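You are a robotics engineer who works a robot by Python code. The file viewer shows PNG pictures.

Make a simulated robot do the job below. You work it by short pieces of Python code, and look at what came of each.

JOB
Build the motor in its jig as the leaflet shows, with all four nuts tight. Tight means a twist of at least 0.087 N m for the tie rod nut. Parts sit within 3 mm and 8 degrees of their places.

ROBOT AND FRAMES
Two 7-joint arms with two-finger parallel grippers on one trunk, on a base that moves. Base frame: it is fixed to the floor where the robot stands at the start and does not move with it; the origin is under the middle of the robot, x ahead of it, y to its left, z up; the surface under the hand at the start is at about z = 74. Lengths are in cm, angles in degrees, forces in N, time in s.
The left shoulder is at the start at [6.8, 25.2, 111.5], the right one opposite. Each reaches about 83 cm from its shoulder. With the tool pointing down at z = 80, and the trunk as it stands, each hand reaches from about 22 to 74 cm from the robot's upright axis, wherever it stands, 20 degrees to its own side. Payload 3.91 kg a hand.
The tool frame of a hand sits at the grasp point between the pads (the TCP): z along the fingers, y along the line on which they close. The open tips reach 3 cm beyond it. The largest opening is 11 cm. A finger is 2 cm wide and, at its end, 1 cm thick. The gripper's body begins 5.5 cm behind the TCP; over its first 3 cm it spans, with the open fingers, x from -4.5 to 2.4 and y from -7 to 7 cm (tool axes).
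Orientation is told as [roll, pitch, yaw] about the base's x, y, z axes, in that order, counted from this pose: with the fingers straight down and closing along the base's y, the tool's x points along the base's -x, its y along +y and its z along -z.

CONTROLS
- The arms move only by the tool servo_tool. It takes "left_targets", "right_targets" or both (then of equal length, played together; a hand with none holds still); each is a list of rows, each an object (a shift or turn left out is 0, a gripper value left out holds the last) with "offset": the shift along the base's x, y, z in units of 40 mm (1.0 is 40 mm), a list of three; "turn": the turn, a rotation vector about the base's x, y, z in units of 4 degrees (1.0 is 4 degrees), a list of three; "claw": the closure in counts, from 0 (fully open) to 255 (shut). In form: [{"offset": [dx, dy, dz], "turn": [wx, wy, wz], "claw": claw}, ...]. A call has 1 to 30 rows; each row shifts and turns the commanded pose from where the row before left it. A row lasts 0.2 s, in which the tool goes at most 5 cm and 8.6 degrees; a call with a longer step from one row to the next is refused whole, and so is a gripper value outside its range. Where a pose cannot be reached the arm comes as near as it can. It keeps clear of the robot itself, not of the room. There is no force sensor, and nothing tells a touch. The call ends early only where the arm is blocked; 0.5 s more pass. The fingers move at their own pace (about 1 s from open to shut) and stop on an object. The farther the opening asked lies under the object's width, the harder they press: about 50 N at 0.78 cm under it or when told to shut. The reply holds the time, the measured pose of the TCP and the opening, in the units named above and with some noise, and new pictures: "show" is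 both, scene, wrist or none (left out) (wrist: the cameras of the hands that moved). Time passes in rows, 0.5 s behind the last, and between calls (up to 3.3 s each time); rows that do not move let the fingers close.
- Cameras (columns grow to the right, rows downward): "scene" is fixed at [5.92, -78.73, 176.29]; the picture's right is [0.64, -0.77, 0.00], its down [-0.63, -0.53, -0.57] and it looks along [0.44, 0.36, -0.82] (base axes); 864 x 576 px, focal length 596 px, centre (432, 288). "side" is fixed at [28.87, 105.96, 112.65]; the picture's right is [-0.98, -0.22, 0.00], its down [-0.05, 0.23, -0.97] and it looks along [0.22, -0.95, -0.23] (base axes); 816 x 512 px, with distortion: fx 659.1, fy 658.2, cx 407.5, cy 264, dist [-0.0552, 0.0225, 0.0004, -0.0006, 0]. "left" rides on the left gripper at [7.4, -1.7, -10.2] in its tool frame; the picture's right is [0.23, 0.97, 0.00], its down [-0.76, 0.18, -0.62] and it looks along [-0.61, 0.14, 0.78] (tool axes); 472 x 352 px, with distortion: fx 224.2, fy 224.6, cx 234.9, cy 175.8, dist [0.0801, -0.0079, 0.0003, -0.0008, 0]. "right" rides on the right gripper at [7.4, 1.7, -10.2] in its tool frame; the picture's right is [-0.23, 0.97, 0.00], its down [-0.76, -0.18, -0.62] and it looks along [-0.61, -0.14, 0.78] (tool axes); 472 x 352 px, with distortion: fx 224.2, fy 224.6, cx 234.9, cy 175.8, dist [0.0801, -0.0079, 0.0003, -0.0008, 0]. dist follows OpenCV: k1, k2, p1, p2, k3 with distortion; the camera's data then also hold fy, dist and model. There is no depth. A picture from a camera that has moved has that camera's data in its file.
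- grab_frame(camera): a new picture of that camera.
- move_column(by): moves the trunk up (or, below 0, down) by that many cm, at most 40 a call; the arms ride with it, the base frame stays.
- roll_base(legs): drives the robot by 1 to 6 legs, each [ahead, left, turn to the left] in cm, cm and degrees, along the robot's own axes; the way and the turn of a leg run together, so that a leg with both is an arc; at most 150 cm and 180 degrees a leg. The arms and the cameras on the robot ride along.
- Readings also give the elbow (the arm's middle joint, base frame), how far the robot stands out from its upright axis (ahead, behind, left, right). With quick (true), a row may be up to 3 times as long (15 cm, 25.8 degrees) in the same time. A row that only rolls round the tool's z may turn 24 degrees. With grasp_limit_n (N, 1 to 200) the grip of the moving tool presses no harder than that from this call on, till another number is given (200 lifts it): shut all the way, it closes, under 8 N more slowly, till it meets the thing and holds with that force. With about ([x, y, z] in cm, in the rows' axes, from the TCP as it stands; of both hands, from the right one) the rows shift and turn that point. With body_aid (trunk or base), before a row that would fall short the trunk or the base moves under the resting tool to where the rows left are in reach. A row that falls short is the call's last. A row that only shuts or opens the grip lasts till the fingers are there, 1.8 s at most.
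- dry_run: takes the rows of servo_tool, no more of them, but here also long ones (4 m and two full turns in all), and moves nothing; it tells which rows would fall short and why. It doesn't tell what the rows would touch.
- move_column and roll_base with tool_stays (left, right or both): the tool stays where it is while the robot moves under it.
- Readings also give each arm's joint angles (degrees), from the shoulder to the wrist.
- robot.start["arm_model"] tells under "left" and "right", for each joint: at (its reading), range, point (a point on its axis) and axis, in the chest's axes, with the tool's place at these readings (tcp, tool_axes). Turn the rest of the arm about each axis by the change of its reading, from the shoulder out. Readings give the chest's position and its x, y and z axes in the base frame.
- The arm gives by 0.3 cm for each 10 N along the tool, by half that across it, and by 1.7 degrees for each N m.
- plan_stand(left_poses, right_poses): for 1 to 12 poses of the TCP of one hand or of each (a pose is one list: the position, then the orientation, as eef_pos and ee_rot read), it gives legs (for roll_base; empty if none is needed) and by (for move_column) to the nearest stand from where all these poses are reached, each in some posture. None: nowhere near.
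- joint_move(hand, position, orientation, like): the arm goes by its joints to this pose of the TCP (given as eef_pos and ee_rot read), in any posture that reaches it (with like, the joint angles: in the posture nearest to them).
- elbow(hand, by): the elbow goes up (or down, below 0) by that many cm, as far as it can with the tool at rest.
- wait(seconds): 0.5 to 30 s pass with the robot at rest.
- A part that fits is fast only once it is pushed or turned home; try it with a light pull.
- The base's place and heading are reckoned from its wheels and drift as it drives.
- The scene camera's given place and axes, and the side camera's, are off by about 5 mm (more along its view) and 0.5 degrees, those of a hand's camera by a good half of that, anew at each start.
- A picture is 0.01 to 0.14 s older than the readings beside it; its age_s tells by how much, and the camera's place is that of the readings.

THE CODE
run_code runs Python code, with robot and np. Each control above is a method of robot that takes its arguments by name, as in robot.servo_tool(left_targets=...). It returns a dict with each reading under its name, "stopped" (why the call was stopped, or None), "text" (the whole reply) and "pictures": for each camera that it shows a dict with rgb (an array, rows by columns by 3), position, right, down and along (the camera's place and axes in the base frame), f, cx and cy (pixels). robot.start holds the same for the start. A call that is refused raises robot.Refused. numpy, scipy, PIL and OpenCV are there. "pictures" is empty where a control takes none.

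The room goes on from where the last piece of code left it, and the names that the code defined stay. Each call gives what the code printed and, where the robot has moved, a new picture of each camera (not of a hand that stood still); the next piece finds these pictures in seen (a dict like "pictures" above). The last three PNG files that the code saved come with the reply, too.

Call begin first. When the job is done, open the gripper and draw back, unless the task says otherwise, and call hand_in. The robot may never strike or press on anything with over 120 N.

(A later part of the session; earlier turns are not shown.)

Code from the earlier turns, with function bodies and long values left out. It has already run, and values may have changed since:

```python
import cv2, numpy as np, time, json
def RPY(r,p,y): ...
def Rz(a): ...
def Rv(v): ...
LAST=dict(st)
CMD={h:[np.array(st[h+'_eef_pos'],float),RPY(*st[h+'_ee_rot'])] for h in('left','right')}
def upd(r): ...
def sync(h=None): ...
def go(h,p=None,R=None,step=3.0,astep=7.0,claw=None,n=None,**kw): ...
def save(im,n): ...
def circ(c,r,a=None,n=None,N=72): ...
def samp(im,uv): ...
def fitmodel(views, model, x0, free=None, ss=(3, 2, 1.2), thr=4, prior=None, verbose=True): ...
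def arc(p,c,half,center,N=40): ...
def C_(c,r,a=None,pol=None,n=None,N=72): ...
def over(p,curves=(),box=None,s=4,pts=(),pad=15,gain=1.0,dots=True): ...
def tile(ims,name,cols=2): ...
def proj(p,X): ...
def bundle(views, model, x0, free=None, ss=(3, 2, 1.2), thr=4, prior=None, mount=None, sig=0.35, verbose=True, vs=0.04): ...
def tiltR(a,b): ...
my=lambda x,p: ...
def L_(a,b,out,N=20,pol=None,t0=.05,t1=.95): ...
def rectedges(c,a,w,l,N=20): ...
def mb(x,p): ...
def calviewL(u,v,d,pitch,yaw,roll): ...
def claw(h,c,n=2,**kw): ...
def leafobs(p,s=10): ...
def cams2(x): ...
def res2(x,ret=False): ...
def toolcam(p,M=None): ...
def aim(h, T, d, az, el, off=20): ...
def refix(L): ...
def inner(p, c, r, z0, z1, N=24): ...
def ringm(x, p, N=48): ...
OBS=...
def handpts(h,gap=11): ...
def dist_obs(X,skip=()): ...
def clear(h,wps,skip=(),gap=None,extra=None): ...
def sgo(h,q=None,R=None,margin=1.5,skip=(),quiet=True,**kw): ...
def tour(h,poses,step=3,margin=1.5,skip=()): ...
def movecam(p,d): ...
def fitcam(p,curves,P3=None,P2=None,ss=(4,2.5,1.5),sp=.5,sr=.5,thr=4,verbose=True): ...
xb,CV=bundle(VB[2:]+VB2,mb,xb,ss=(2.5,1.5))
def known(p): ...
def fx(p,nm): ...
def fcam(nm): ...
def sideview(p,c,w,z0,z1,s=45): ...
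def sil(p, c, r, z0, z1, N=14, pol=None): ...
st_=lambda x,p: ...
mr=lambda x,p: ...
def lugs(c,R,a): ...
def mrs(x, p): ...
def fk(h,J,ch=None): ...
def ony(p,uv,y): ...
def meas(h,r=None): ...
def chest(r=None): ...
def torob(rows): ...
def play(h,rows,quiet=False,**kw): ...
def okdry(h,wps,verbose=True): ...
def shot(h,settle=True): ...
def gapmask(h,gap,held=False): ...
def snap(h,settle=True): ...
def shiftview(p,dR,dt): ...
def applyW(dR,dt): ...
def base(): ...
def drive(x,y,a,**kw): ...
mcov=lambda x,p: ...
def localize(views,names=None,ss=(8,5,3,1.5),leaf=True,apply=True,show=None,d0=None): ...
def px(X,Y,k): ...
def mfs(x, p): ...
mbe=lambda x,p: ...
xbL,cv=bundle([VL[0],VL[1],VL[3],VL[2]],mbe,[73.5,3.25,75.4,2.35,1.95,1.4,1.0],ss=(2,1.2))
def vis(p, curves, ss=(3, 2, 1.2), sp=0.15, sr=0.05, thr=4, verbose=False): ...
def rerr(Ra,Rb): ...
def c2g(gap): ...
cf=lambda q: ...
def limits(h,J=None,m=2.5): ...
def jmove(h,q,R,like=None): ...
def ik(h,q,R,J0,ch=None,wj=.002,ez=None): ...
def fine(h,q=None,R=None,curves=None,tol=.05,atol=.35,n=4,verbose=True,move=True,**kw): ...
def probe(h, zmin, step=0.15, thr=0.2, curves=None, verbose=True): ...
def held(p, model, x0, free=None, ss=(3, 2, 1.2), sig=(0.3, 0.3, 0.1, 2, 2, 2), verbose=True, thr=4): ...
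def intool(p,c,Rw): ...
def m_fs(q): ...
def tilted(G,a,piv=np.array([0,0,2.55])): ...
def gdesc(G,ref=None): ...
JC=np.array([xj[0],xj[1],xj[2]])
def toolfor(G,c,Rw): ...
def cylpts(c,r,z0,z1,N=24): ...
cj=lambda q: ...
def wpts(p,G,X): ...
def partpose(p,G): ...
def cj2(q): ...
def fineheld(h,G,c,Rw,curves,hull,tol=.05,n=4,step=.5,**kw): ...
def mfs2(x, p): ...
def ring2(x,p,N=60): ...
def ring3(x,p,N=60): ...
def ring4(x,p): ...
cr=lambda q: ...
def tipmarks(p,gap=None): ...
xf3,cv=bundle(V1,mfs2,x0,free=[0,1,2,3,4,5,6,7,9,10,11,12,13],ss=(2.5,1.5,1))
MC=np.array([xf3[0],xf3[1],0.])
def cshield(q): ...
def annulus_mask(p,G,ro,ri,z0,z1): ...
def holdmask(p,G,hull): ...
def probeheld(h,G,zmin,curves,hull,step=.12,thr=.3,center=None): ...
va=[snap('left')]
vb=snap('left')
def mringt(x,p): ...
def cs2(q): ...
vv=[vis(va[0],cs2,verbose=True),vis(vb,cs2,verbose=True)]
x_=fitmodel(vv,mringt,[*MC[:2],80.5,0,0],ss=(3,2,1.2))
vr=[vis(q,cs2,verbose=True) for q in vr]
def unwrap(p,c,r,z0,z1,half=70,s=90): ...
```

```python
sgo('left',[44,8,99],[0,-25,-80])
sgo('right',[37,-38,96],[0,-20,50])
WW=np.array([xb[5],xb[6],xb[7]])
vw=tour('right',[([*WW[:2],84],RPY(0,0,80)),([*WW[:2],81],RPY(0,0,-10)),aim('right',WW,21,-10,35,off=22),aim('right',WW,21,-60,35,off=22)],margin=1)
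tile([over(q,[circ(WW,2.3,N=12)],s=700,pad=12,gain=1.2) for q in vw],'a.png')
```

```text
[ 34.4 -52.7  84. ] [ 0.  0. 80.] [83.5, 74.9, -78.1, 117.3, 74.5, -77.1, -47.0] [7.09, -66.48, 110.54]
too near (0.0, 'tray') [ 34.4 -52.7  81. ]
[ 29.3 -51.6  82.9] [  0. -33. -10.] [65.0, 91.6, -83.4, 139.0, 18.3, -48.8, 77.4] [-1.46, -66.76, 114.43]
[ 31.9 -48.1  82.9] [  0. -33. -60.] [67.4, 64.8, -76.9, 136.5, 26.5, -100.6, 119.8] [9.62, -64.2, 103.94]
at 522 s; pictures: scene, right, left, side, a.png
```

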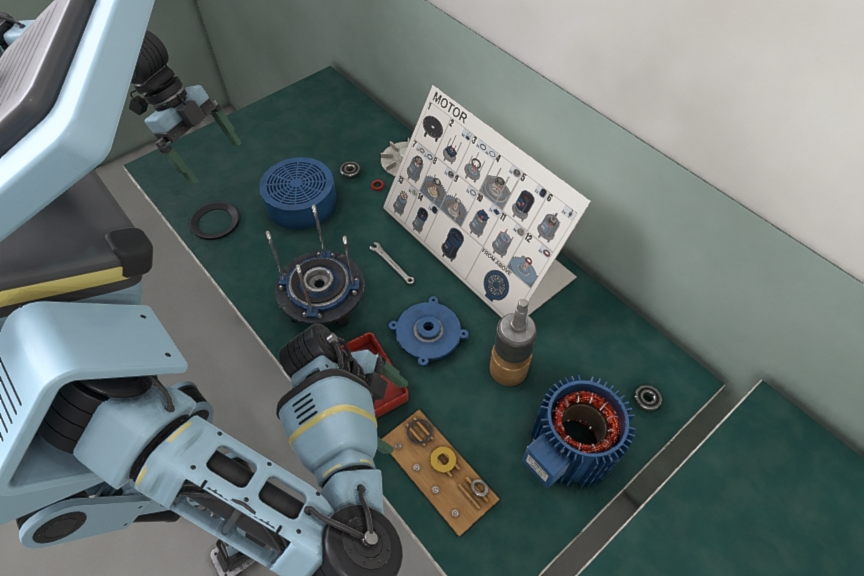

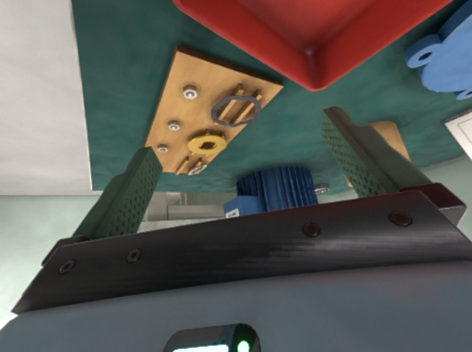

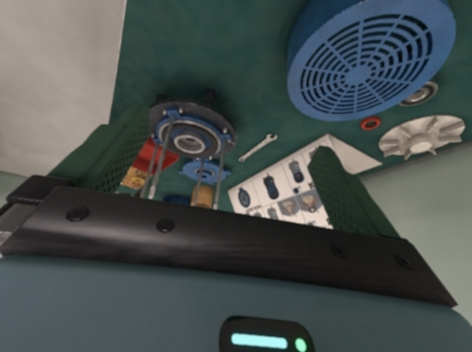

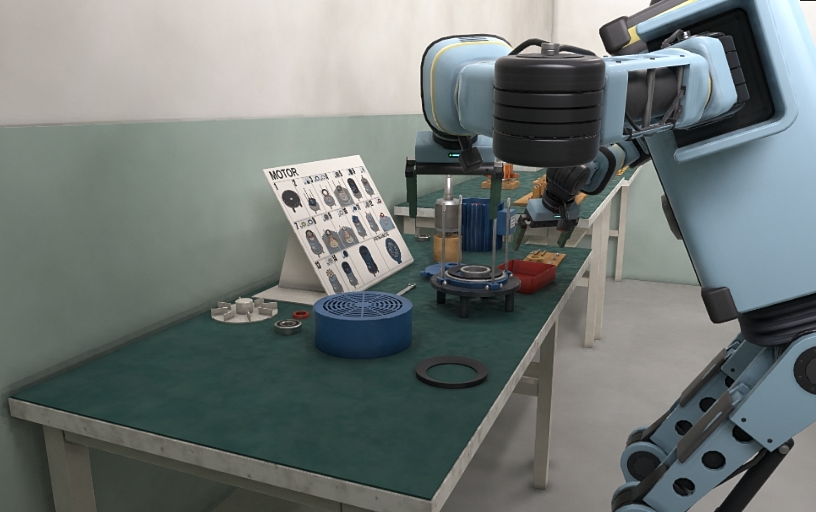

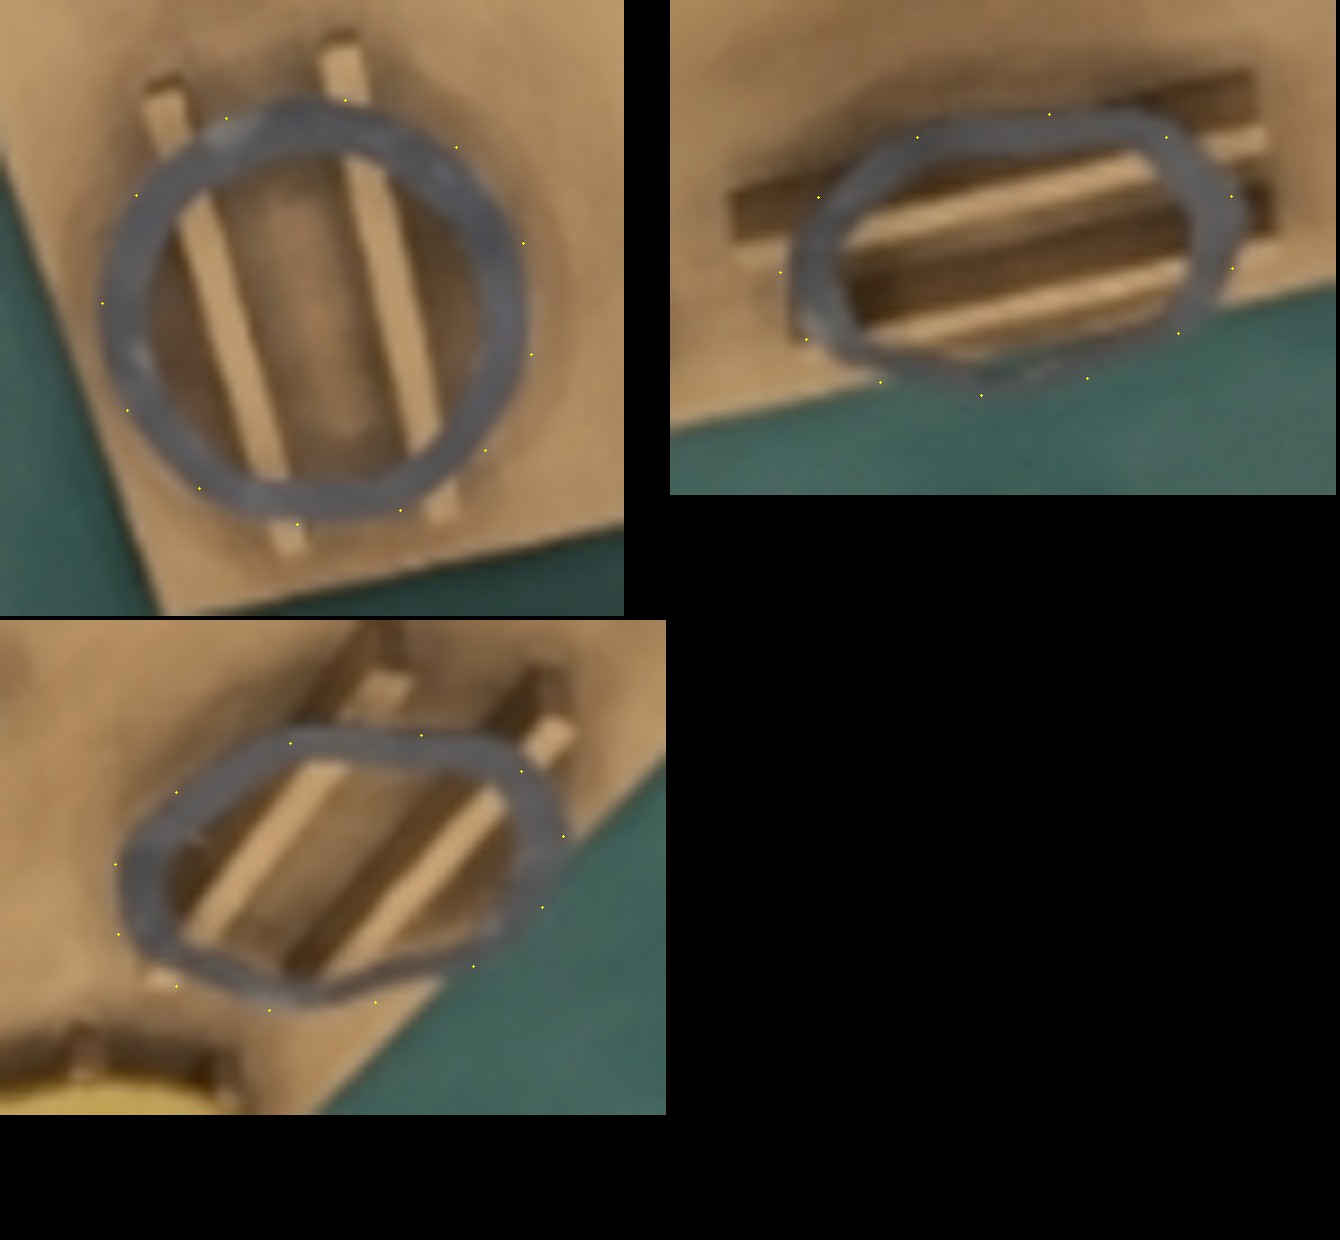

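```python
OBS['tray']=('c',35.5,-37.3,7.5,78)
sgo('right',[34,-52,86],[0,-10,-10],claw=c2g(.3))
RW=RPY(0,0,80.4)
sgo('right',[*WW[:2],82],RW)
mww=lambda x,p:[C_(x[:3],x[3],N=48,pol=[.7,.3,-.4]),C_(x[:3],x[4],N=40,pol=[-.7,-.3,.4])]
v=snap('right');xw,cv=bundle([v,vw[0]],mww,[*WW[:2],75.55,2.31,1.79],free=[0,1,3,4],ss=(4,2,1.2))
cw=lambda q:mww(xw,q)
p=fine('right',[*xw[:2],79.3],RW,cw,tol=.06,step=1)
assert p['mad']<.7 and p['n']>40
go('right',[*xw[:2],78.85],quiet=True)
p,hit=probe('right',77.9,.1,.3)
save(over(p,cw(p),box=(160,70,320,200),s=7,gain=1.2),'a.png')
```

```text
fit [34.404, -52.685, 75.55, 2.282, 1.795] 
 sd [0.029, 0.031, 0.006, 0.01] n [44, 71] mad px 0.317 view corr [0.04, 0.032, 0.02, 0.004, 0.006, 0.0]
fine right [ 34.4  -52.69  79.3 ] err [0.034, -0.009, -0.05] [0.2  0.26 0.06] it 2 mad 0.32 n 44 [77.6, 71.8, -78.0, 112.5, 70.4, -73.1, -48.4] [8.23, -65.81, 108.13]
  z cmd 78.75 meas 78.80 [-0.08  0.03  0.05] [0.13 0.21 0.03]
  z cmd 78.65 meas 78.64 [-0.06 -0.07 -0.01] [0.13 0.19 0.06]
  z cmd 78.55 meas 78.64 [-0.06 -0.07  0.09] [0.13 0.18 0.06]
  z cmd 78.45 meas 78.50 [-0.1   0.17  0.05] [0.21 0.13 0.04]
  z cmd 78.35 meas 78.46 [0.03 0.06 0.11] [0.15 0.16 0.05]
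  z cmd 78.25 meas 78.32 [-0.01 -0.04  0.07] [0.17 0.16 0.08]
  z cmd 78.15 meas 78.32 [-0.02 -0.04  0.17] [0.22 0.06 0.08]
  z cmd 78.05 meas 78.31 [-0.01 -0.03  0.26] [0.13 0.05 0.09]
  z cmd 77.95 meas 78.19 [-0.03 -0.06  0.24] [ 0.15 -0.03  0.04]
  z cmd 77.90 meas 78.19 [-0.03 -0.07  0.29] [ 0.14 -0.11  0.04]
at 535 s; pictures: scene, right, side, a.png
```

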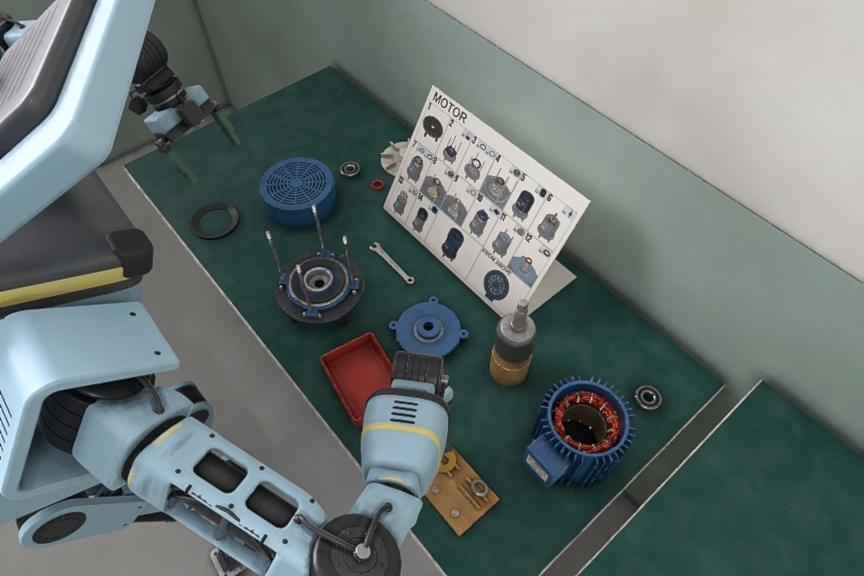

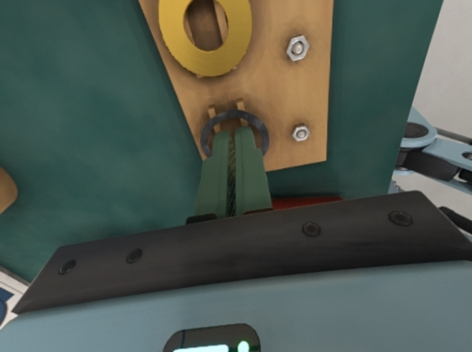

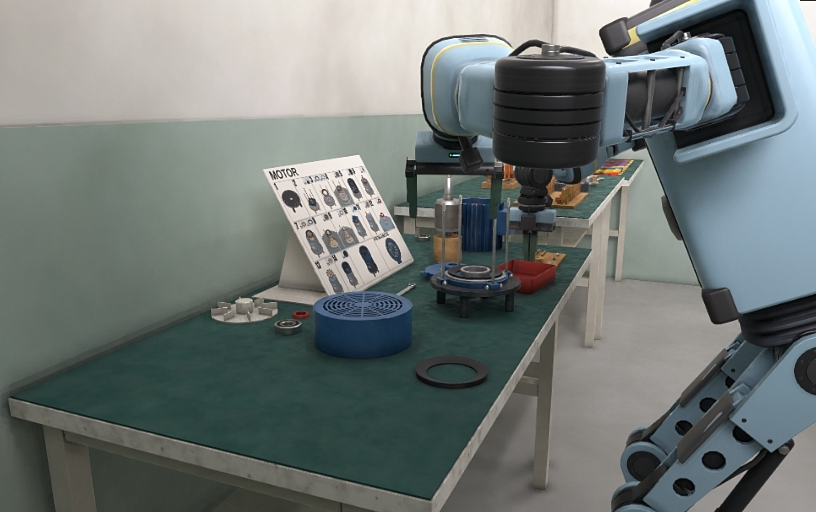

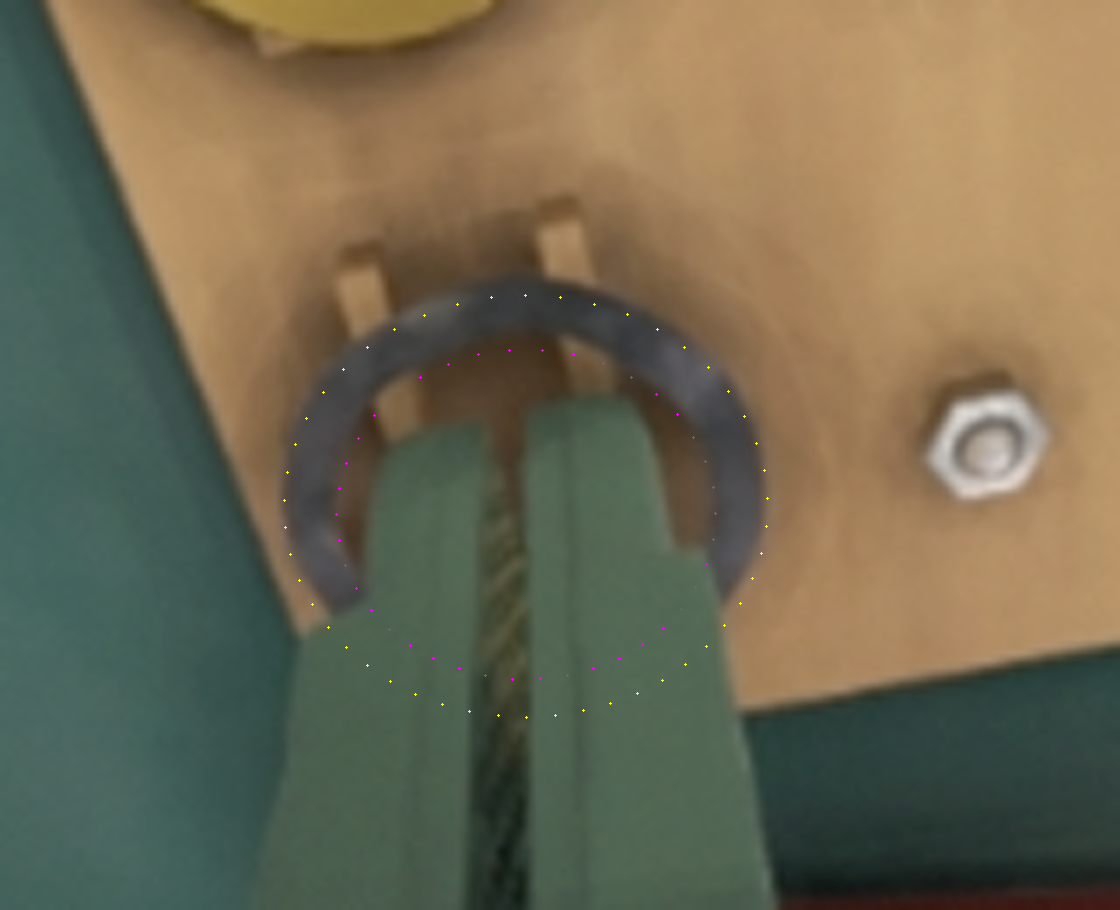

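```python
go('right',CMD['right'][0]+[0,0,.25],quiet=True)
print(claw('right',c2g(.9),1,grasp_limit_n=200));print(claw('right',c2g(1.45),2))
p0=snap('right')
go('right',CMD['right'][0]+[0,0,1.5],step=.4)
p1=snap('right')
tile([over(q,box=(160,70,320,200),s=5,gain=1.2) for q in(p0,p1)],'a.png')
```

```text
0.86
1.21
right pos [ 34.16 -52.62  79.73] rpy [ 0.  -0.1 80.2] gap 1.22 err [-0.24  0.07  0.08] [ 0.1  -0.13  0.03] J [77.5, 72.3, -77.3, 113.3, 70.3, -73.5, -48.2] t 539.4
at 540 s; pictures: scene, right, side, a.png
```

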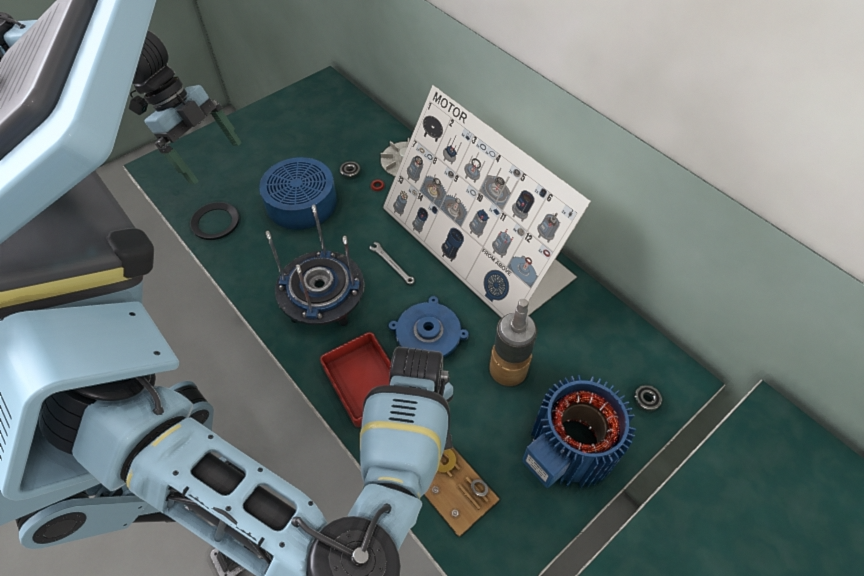

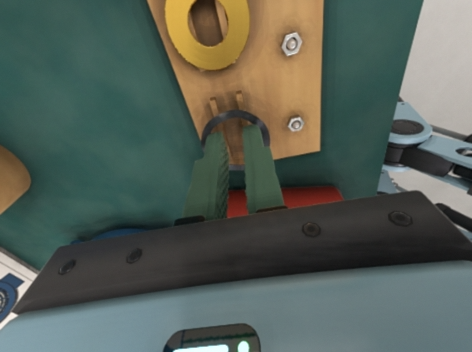

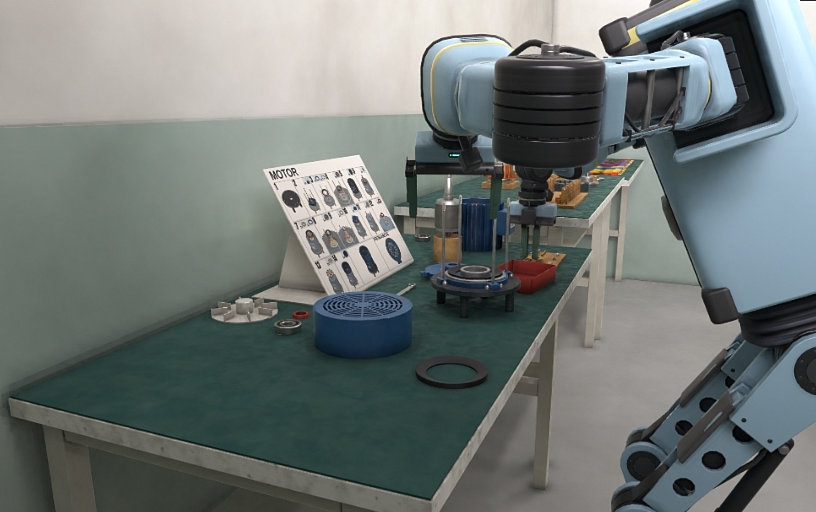

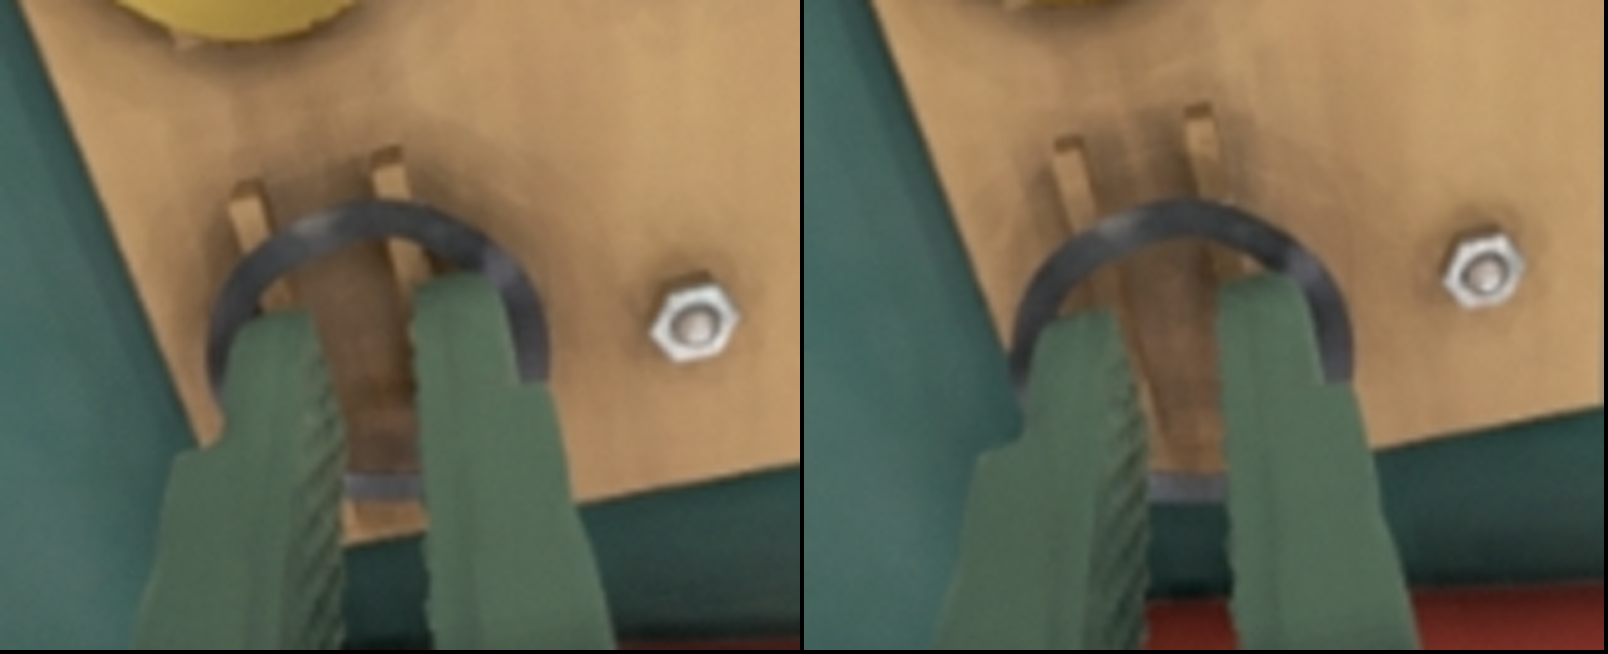

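```python
R85=RPY(0,0,85.4)
Gw=(np.array([0,0,3.03]),R85.T)
def cshield(q):
    m_=mfs2(xf3,q);c=lambda z:np.array([*xf3[:2],z])
    return [C_(c(xf3[5]),xf3[6],arc(q,MC,100,180,30),pol=[-.6,-.5,-.3]),C_(c(xf3[5]),xf3[7],arc(q,MC,100,0,30),pol=[.6,.6,.6]),m_[4],m_[5],
            C_(c(xf3[8]+.05),xf3[3]+.03,arc(q,MC,70,0,30),pol=[-.8,-.5,-.2])]
sgo('right',[34.4,-50,92],RW,step=2)
sgo('right',[40,-36,100.5],R85,step=2)
sgo('right',[*MC[:2],100.5],R85,step=2)
WH=(2.32,1.75,0,.3)
p=fineheld('right',Gw,[*MC[:2],90],np.eye(3),cshield,WH,tol=.12,step=1.5)
p=fineheld('right',Gw,[*MC[:2],82.1],np.eye(3),cshield,WH,tol=.04,step=1.2,n=6)
save(over(p,cshield(p),box=(80,0,400,240),s=4,gain=1.2),'a.png')
```

```text
part at [43.544, -18.54, 90.014] err [0.07, 0.026, 0.014] [ 0.28  0.02 -0.03] it 1 d [ 0.08  0.08 -0.03] mad 0.36 n 149  [103.0, 19.7, -83.6, 106.4, 80.2, -95.1, -10.1]
part at [43.506, -18.552, 82.087] err [0.032, 0.014, -0.013] [ 0.25  0.04 -0.02] it 3 d [ 0.07  0.04 -0.1 ] mad 0.37 n 119  [96.9, 19.5, -89.5, 103.1, 72.4, -88.3, -12.0]
at 554 s; pictures: scene, right, side, a.png
```

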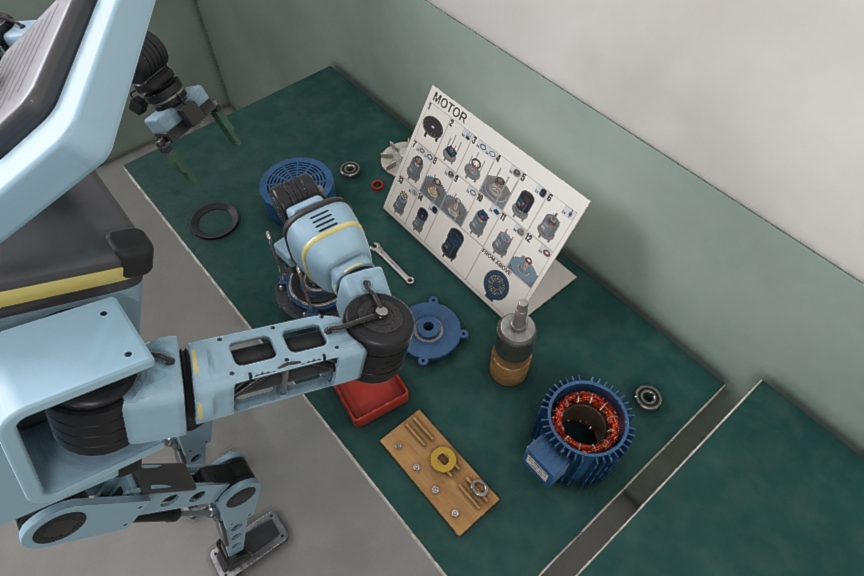

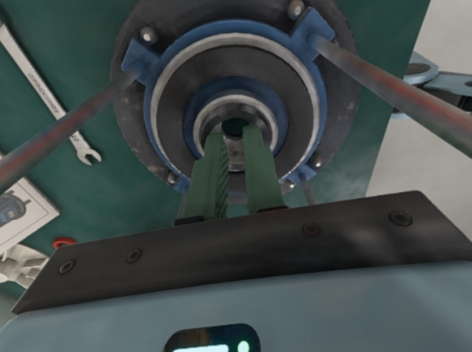

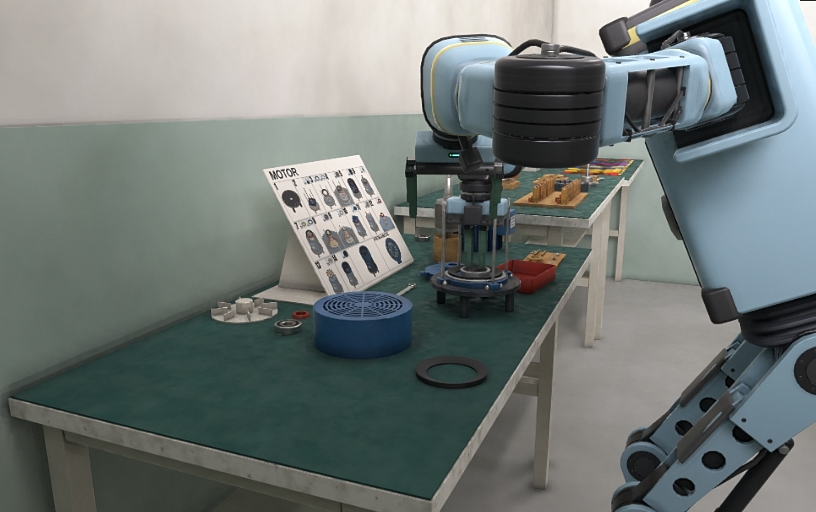

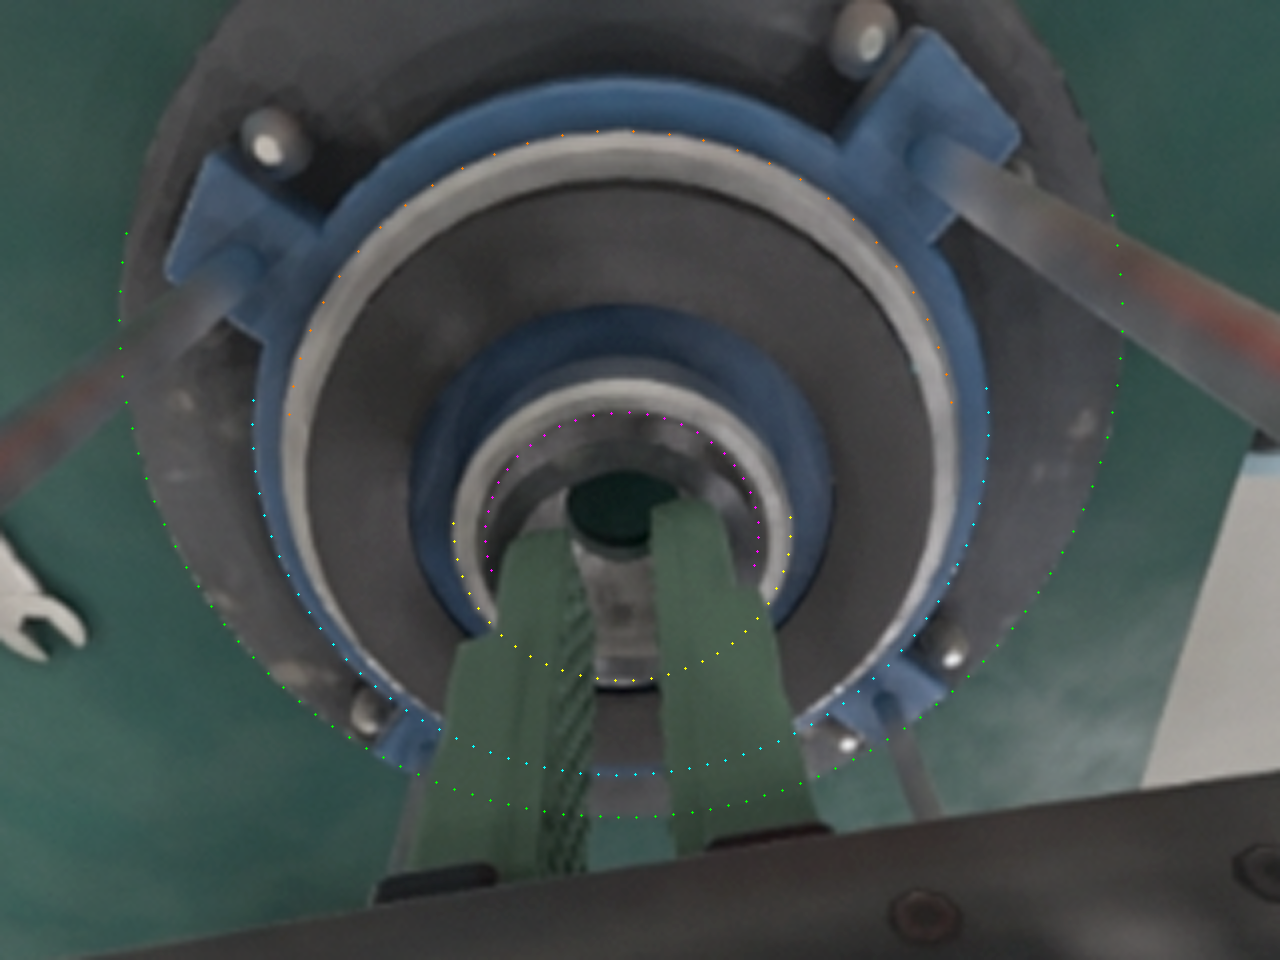

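```python
pa=snap('right',False)
p,hit=probeheld('right',Gw,81.0,cshield,WH,step=.15,center=MC)
pb=p
if not hit: p,hit=probeheld('right',Gw,79.6,cshield,WH,step=.15,center=MC)
tile([over(q,box=(170,70,300,190),s=5,gain=1.4) for q in(pa,pb,p)],'a.png',3)
```

```text
part [ 43.5  -18.56  81.98] lag [-0.01 -0.02  0.04] [ 0.25 -0.04 -0.  ] gap 1.26
  part [ 43.52 -18.56  81.87] lag [ 0.02 -0.03  0.08] [0.29 0.01 0.  ] gap 1.26
  part [ 43.54 -18.56  81.77] lag [ 0.03 -0.03  0.13] [ 0.3  -0.02 -0.02] gap 1.26
  part [ 43.46 -18.48  81.52] lag [-0.05  0.06  0.03] [ 0.27 -0.06  0.01] gap 1.26
  part [ 43.52 -18.64  81.44] lag [ 0.01 -0.1   0.1 ] [ 0.32 -0.05 -0.05] gap 1.26
  part [ 43.45 -18.55  81.3 ] lag [-0.05 -0.02  0.12] [ 0.29  0.01 -0.03] gap 1.26
  part [ 43.41 -18.63  81.1 ] lag [-0.1  -0.1   0.07] [ 0.3  -0.08 -0.03] gap 1.26
  part [ 43.5  -18.58  81.01] lag [-0.01 -0.04  0.13] [ 0.29 -0.04  0.02] gap 1.26
  part [ 43.5  -18.58  80.79] lag [-0.01 -0.05  0.05] [ 0.32 -0.01 -0.01] gap 1.26
  part [ 43.46 -18.52  80.63] lag [-0.04  0.02  0.04] [ 0.2  -0.01  0.01] gap 1.26
  part [ 43.52 -18.59  80.56] lag [ 0.01 -0.05  0.13] [ 0.25  0.03 -0.03] gap 1.26
  part [ 43.45 -18.52  80.28] lag [-0.06  0.02 -0.  ] [ 0.25 -0.02 -0.  ] gap 1.26
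  part [ 43.47 -18.57  80.17] lag [-0.03 -0.03  0.03] [ 0.2  -0.01  0.09] gap 1.26
  part [ 43.42 -18.6   80.06] lag [-0.09 -0.06  0.07] [ 0.24 -0.03 -0.02] gap 1.26
  part [ 43.55 -18.63  80.06] lag [ 0.04 -0.09  0.22] [ 0.24  0.02 -0.02] gap 1.26
  part [ 43.54 -18.62  80.06] lag [ 0.03 -0.07  0.38] [ 0.1  -0.04 -0.03] gap 1.26
at 566 s; pictures: scene, right, side, a.png
```

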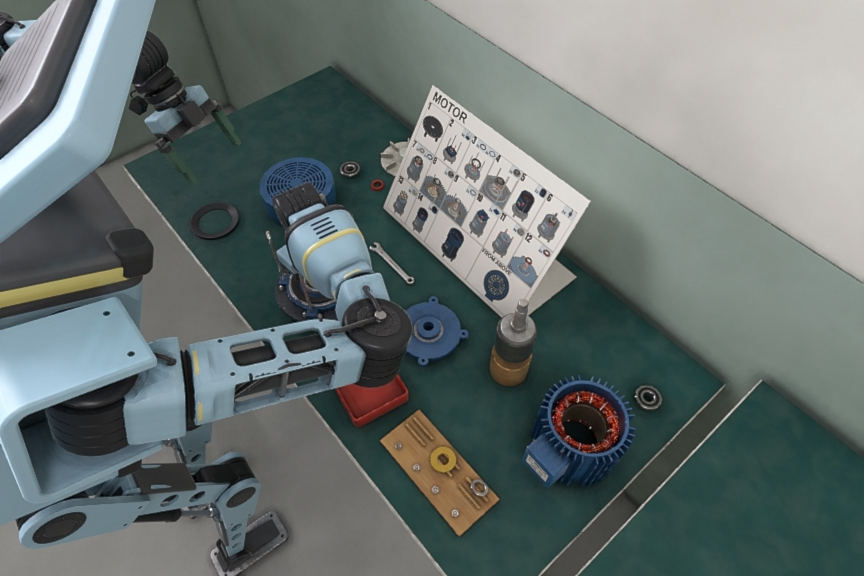

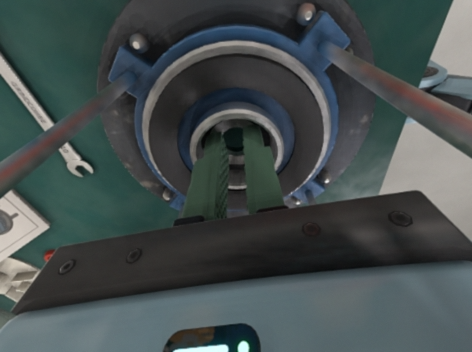

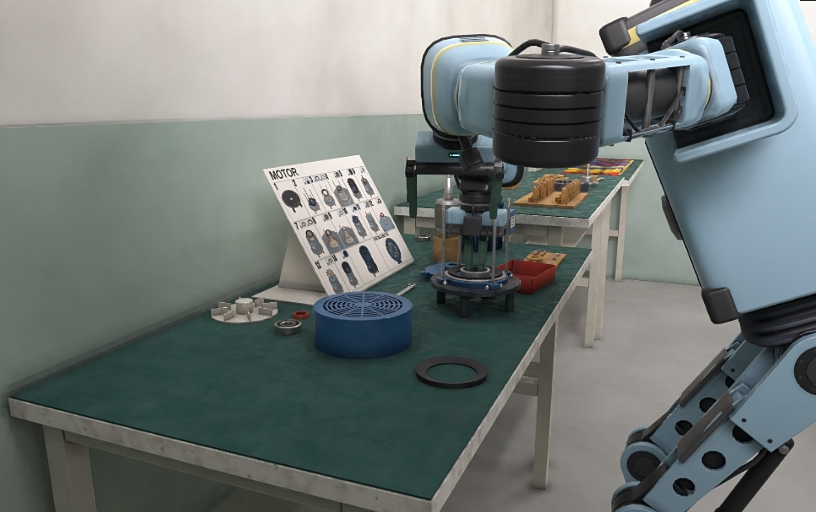

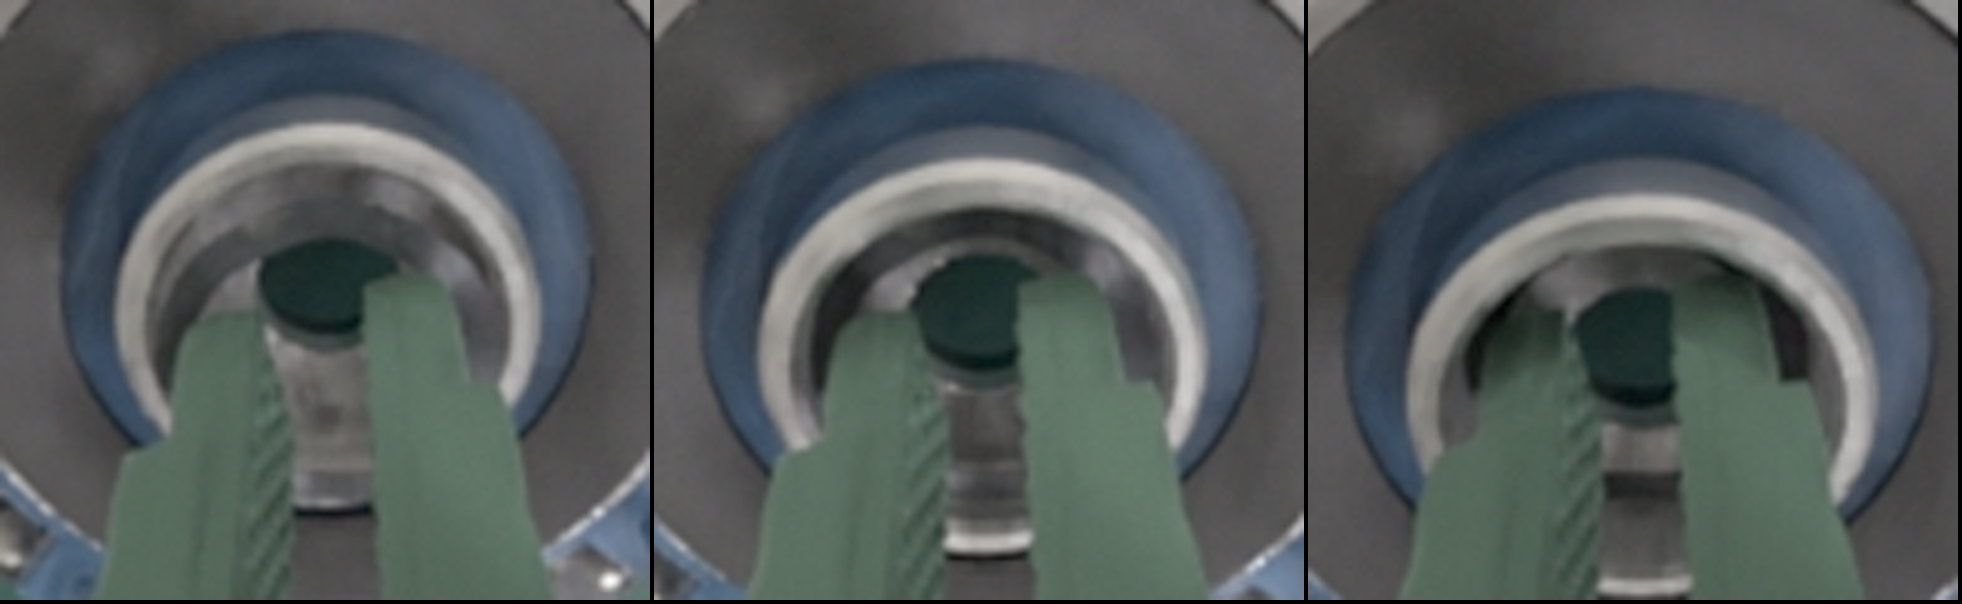

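```python
go('right',CMD['right'][0]+[0,0,.35],quiet=True)
print(claw('right',c2g(.2),1))
go('right',[*MC[:2],88],step=.8,quiet=True)
claw('right',c2g(7))
pa=snap('right')
go('right',[*MC[:2],101],step=1.5,quiet=True)
pb=snap('right')
tile([over(q,[circ([*MC[:2],80.2],3.2,N=4)],s=800,gain=1.3,pad=20) for q in(pa,pb)],'a.png')
print(robot.plan_stand(left_poses=[[73.6,3.2,77.5,0,0,-14.6],[73.6,3.2,85,0,0,-14.6],[43.4,-18.6,84,0,0,-14.6],[43.4,-18.6,101,0,0,-14.6]])['text'])
print(base(),LAST['chest position'])
for z in(112,116):
    ch=(chest()[0]+[(116-z)*.25,0,z-chest()[0][2]],Rz(-10)@Rv([0,25.4+(116-z)*.85,0]))
    print(z,ik('left',[73.6,3.2,77.8],[0,0,-14.6],[100,20,-85,50,80,-80,30],ch))
```

```text
0.33
legs: [[15.0, 0.0, 0.0]]
by: 0.0
[  2.39  -7.95 -10.17] [5.95, -8.49, 116.78]
112 (array([104.51,  11.15, -84.03,  27.43,  80.69, -79.02,  11.84]), np.float64(0.0026659524691998782), array([ 45.36,  13.94, 103.14]))
116 (array([ 98.43,   3.43, -84.11,  10.8 ,  81.78, -72.22,   3.07]), np.float64(0.8607505523743296), array([ 43.39,   9.54, 105.69]))
at 574 s; pictures: scene, right, side, a.png
```

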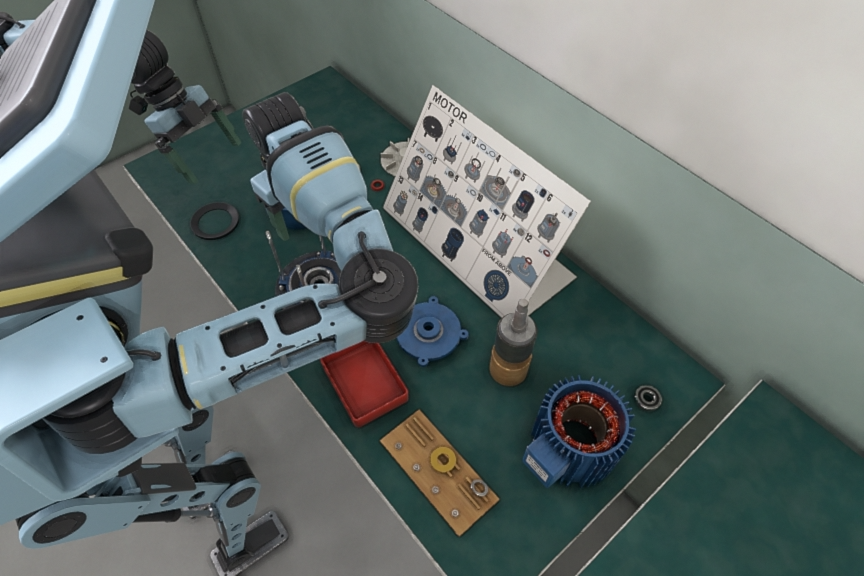

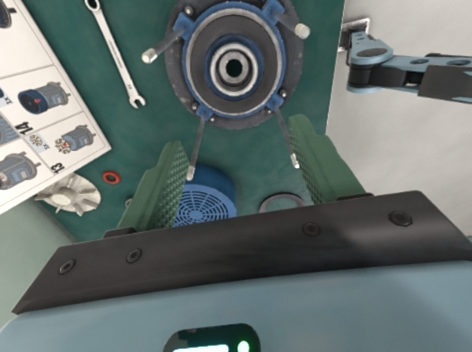

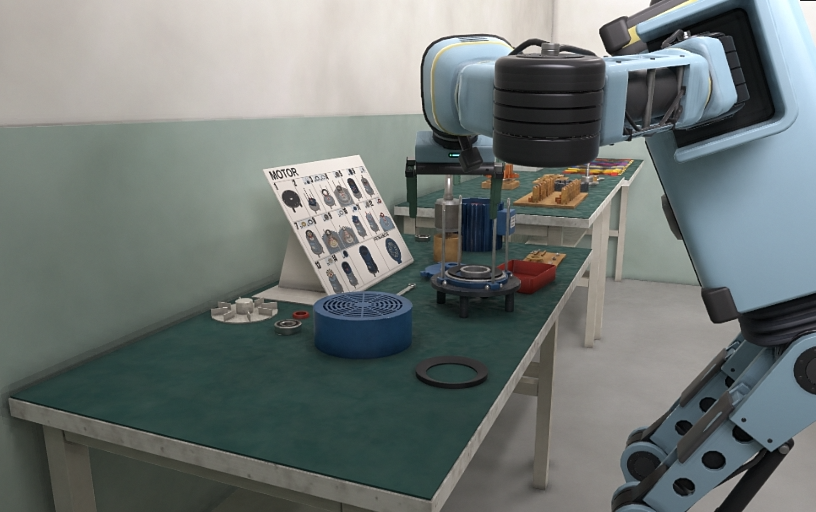

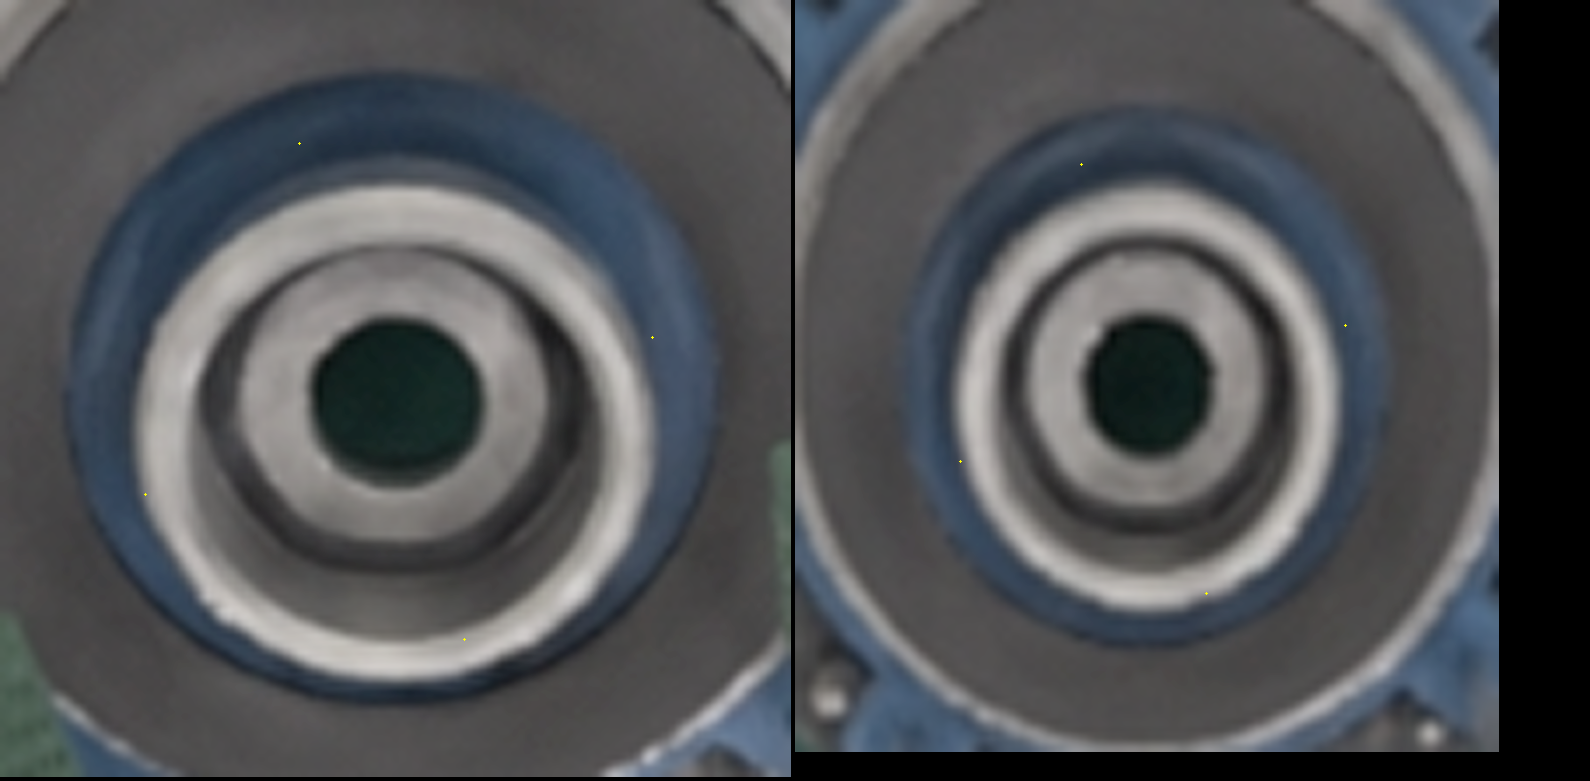

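```python
def column(by):
    r=upd(robot.move_column(by=float(by),tool_stays='both'));sync();print('column',r['stopped'],r['chest position'],r['left_joint angles'],r['right_joint angles'])
sgo('right',[41,-38,101],[0,-10,40]);sgo('right',[40,-46,94],[0,-15,0])
sgo('left',[56,8,94],[0,-10,-40],claw=c2g(7))
column(-7)
BL=xbL[:3]+[0,.12,.1]
RBL=RPY(0,0,-14.6)
sgo('left',[70,3.3,88],RBL)
sgo('left',[*BL[:2],84],RBL,quiet=False)
v=[snap('left')]
x0=xbL.copy();x0[:3]=[*BL[:2],75.42]
xbl,cv=bundle(v,mbe,x0,free=[0,1],ss=(4,2,1.2))
cb=lambda q:mbe(xbl,q)
p=fine('left',[*xbl[:2],79.5],RBL,cb,tol=.08,step=1)
print(okdry('left',[([*xbl[:2],77.8],RBL)]))
save(over(p,cb(p),box=(140,50,340,200),s=5,gain=1.2),'a.png')
```

```text
column None [7.52, -8.8, 109.46] [109.0, 53.8, -67.5, 113.1, 83.6, -95.6, 27.4] [106.3, 70.4, -65.8, 129.2, 81.7, -90.7, 46.5]
left pos [73.66  3.2  83.81] rpy [ -0.1   0.2 -15.1] gap 6.98 err [ 0.04 -0.1  -0.19] [-0.05  0.22 -0.27] J [109.6, 18.7, -73.1, 43.9, 73.2, -91.6, 18.9] t 584.0
fit [73.544, 3.297, 75.42, 2.354, 1.925, 1.433, 1.008] 
 sd [0.042, 0.041] n [102] mad px 0.127 view corr [0.0, 0.0, 0.0, 0.0, 0.0, 0.0]
fine left [73.54  3.3  79.5 ] err [-0.035, 0.044, 0.076] [0.15 0.07 0.26] it 1 mad 0.19 n 102 [105.8, 18.1, -73.0, 42.0, 71.4, -87.5, 18.3] [46.32, 17.29, 100.78]
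True
at 587 s; pictures: scene, right, left, side, a.png
```

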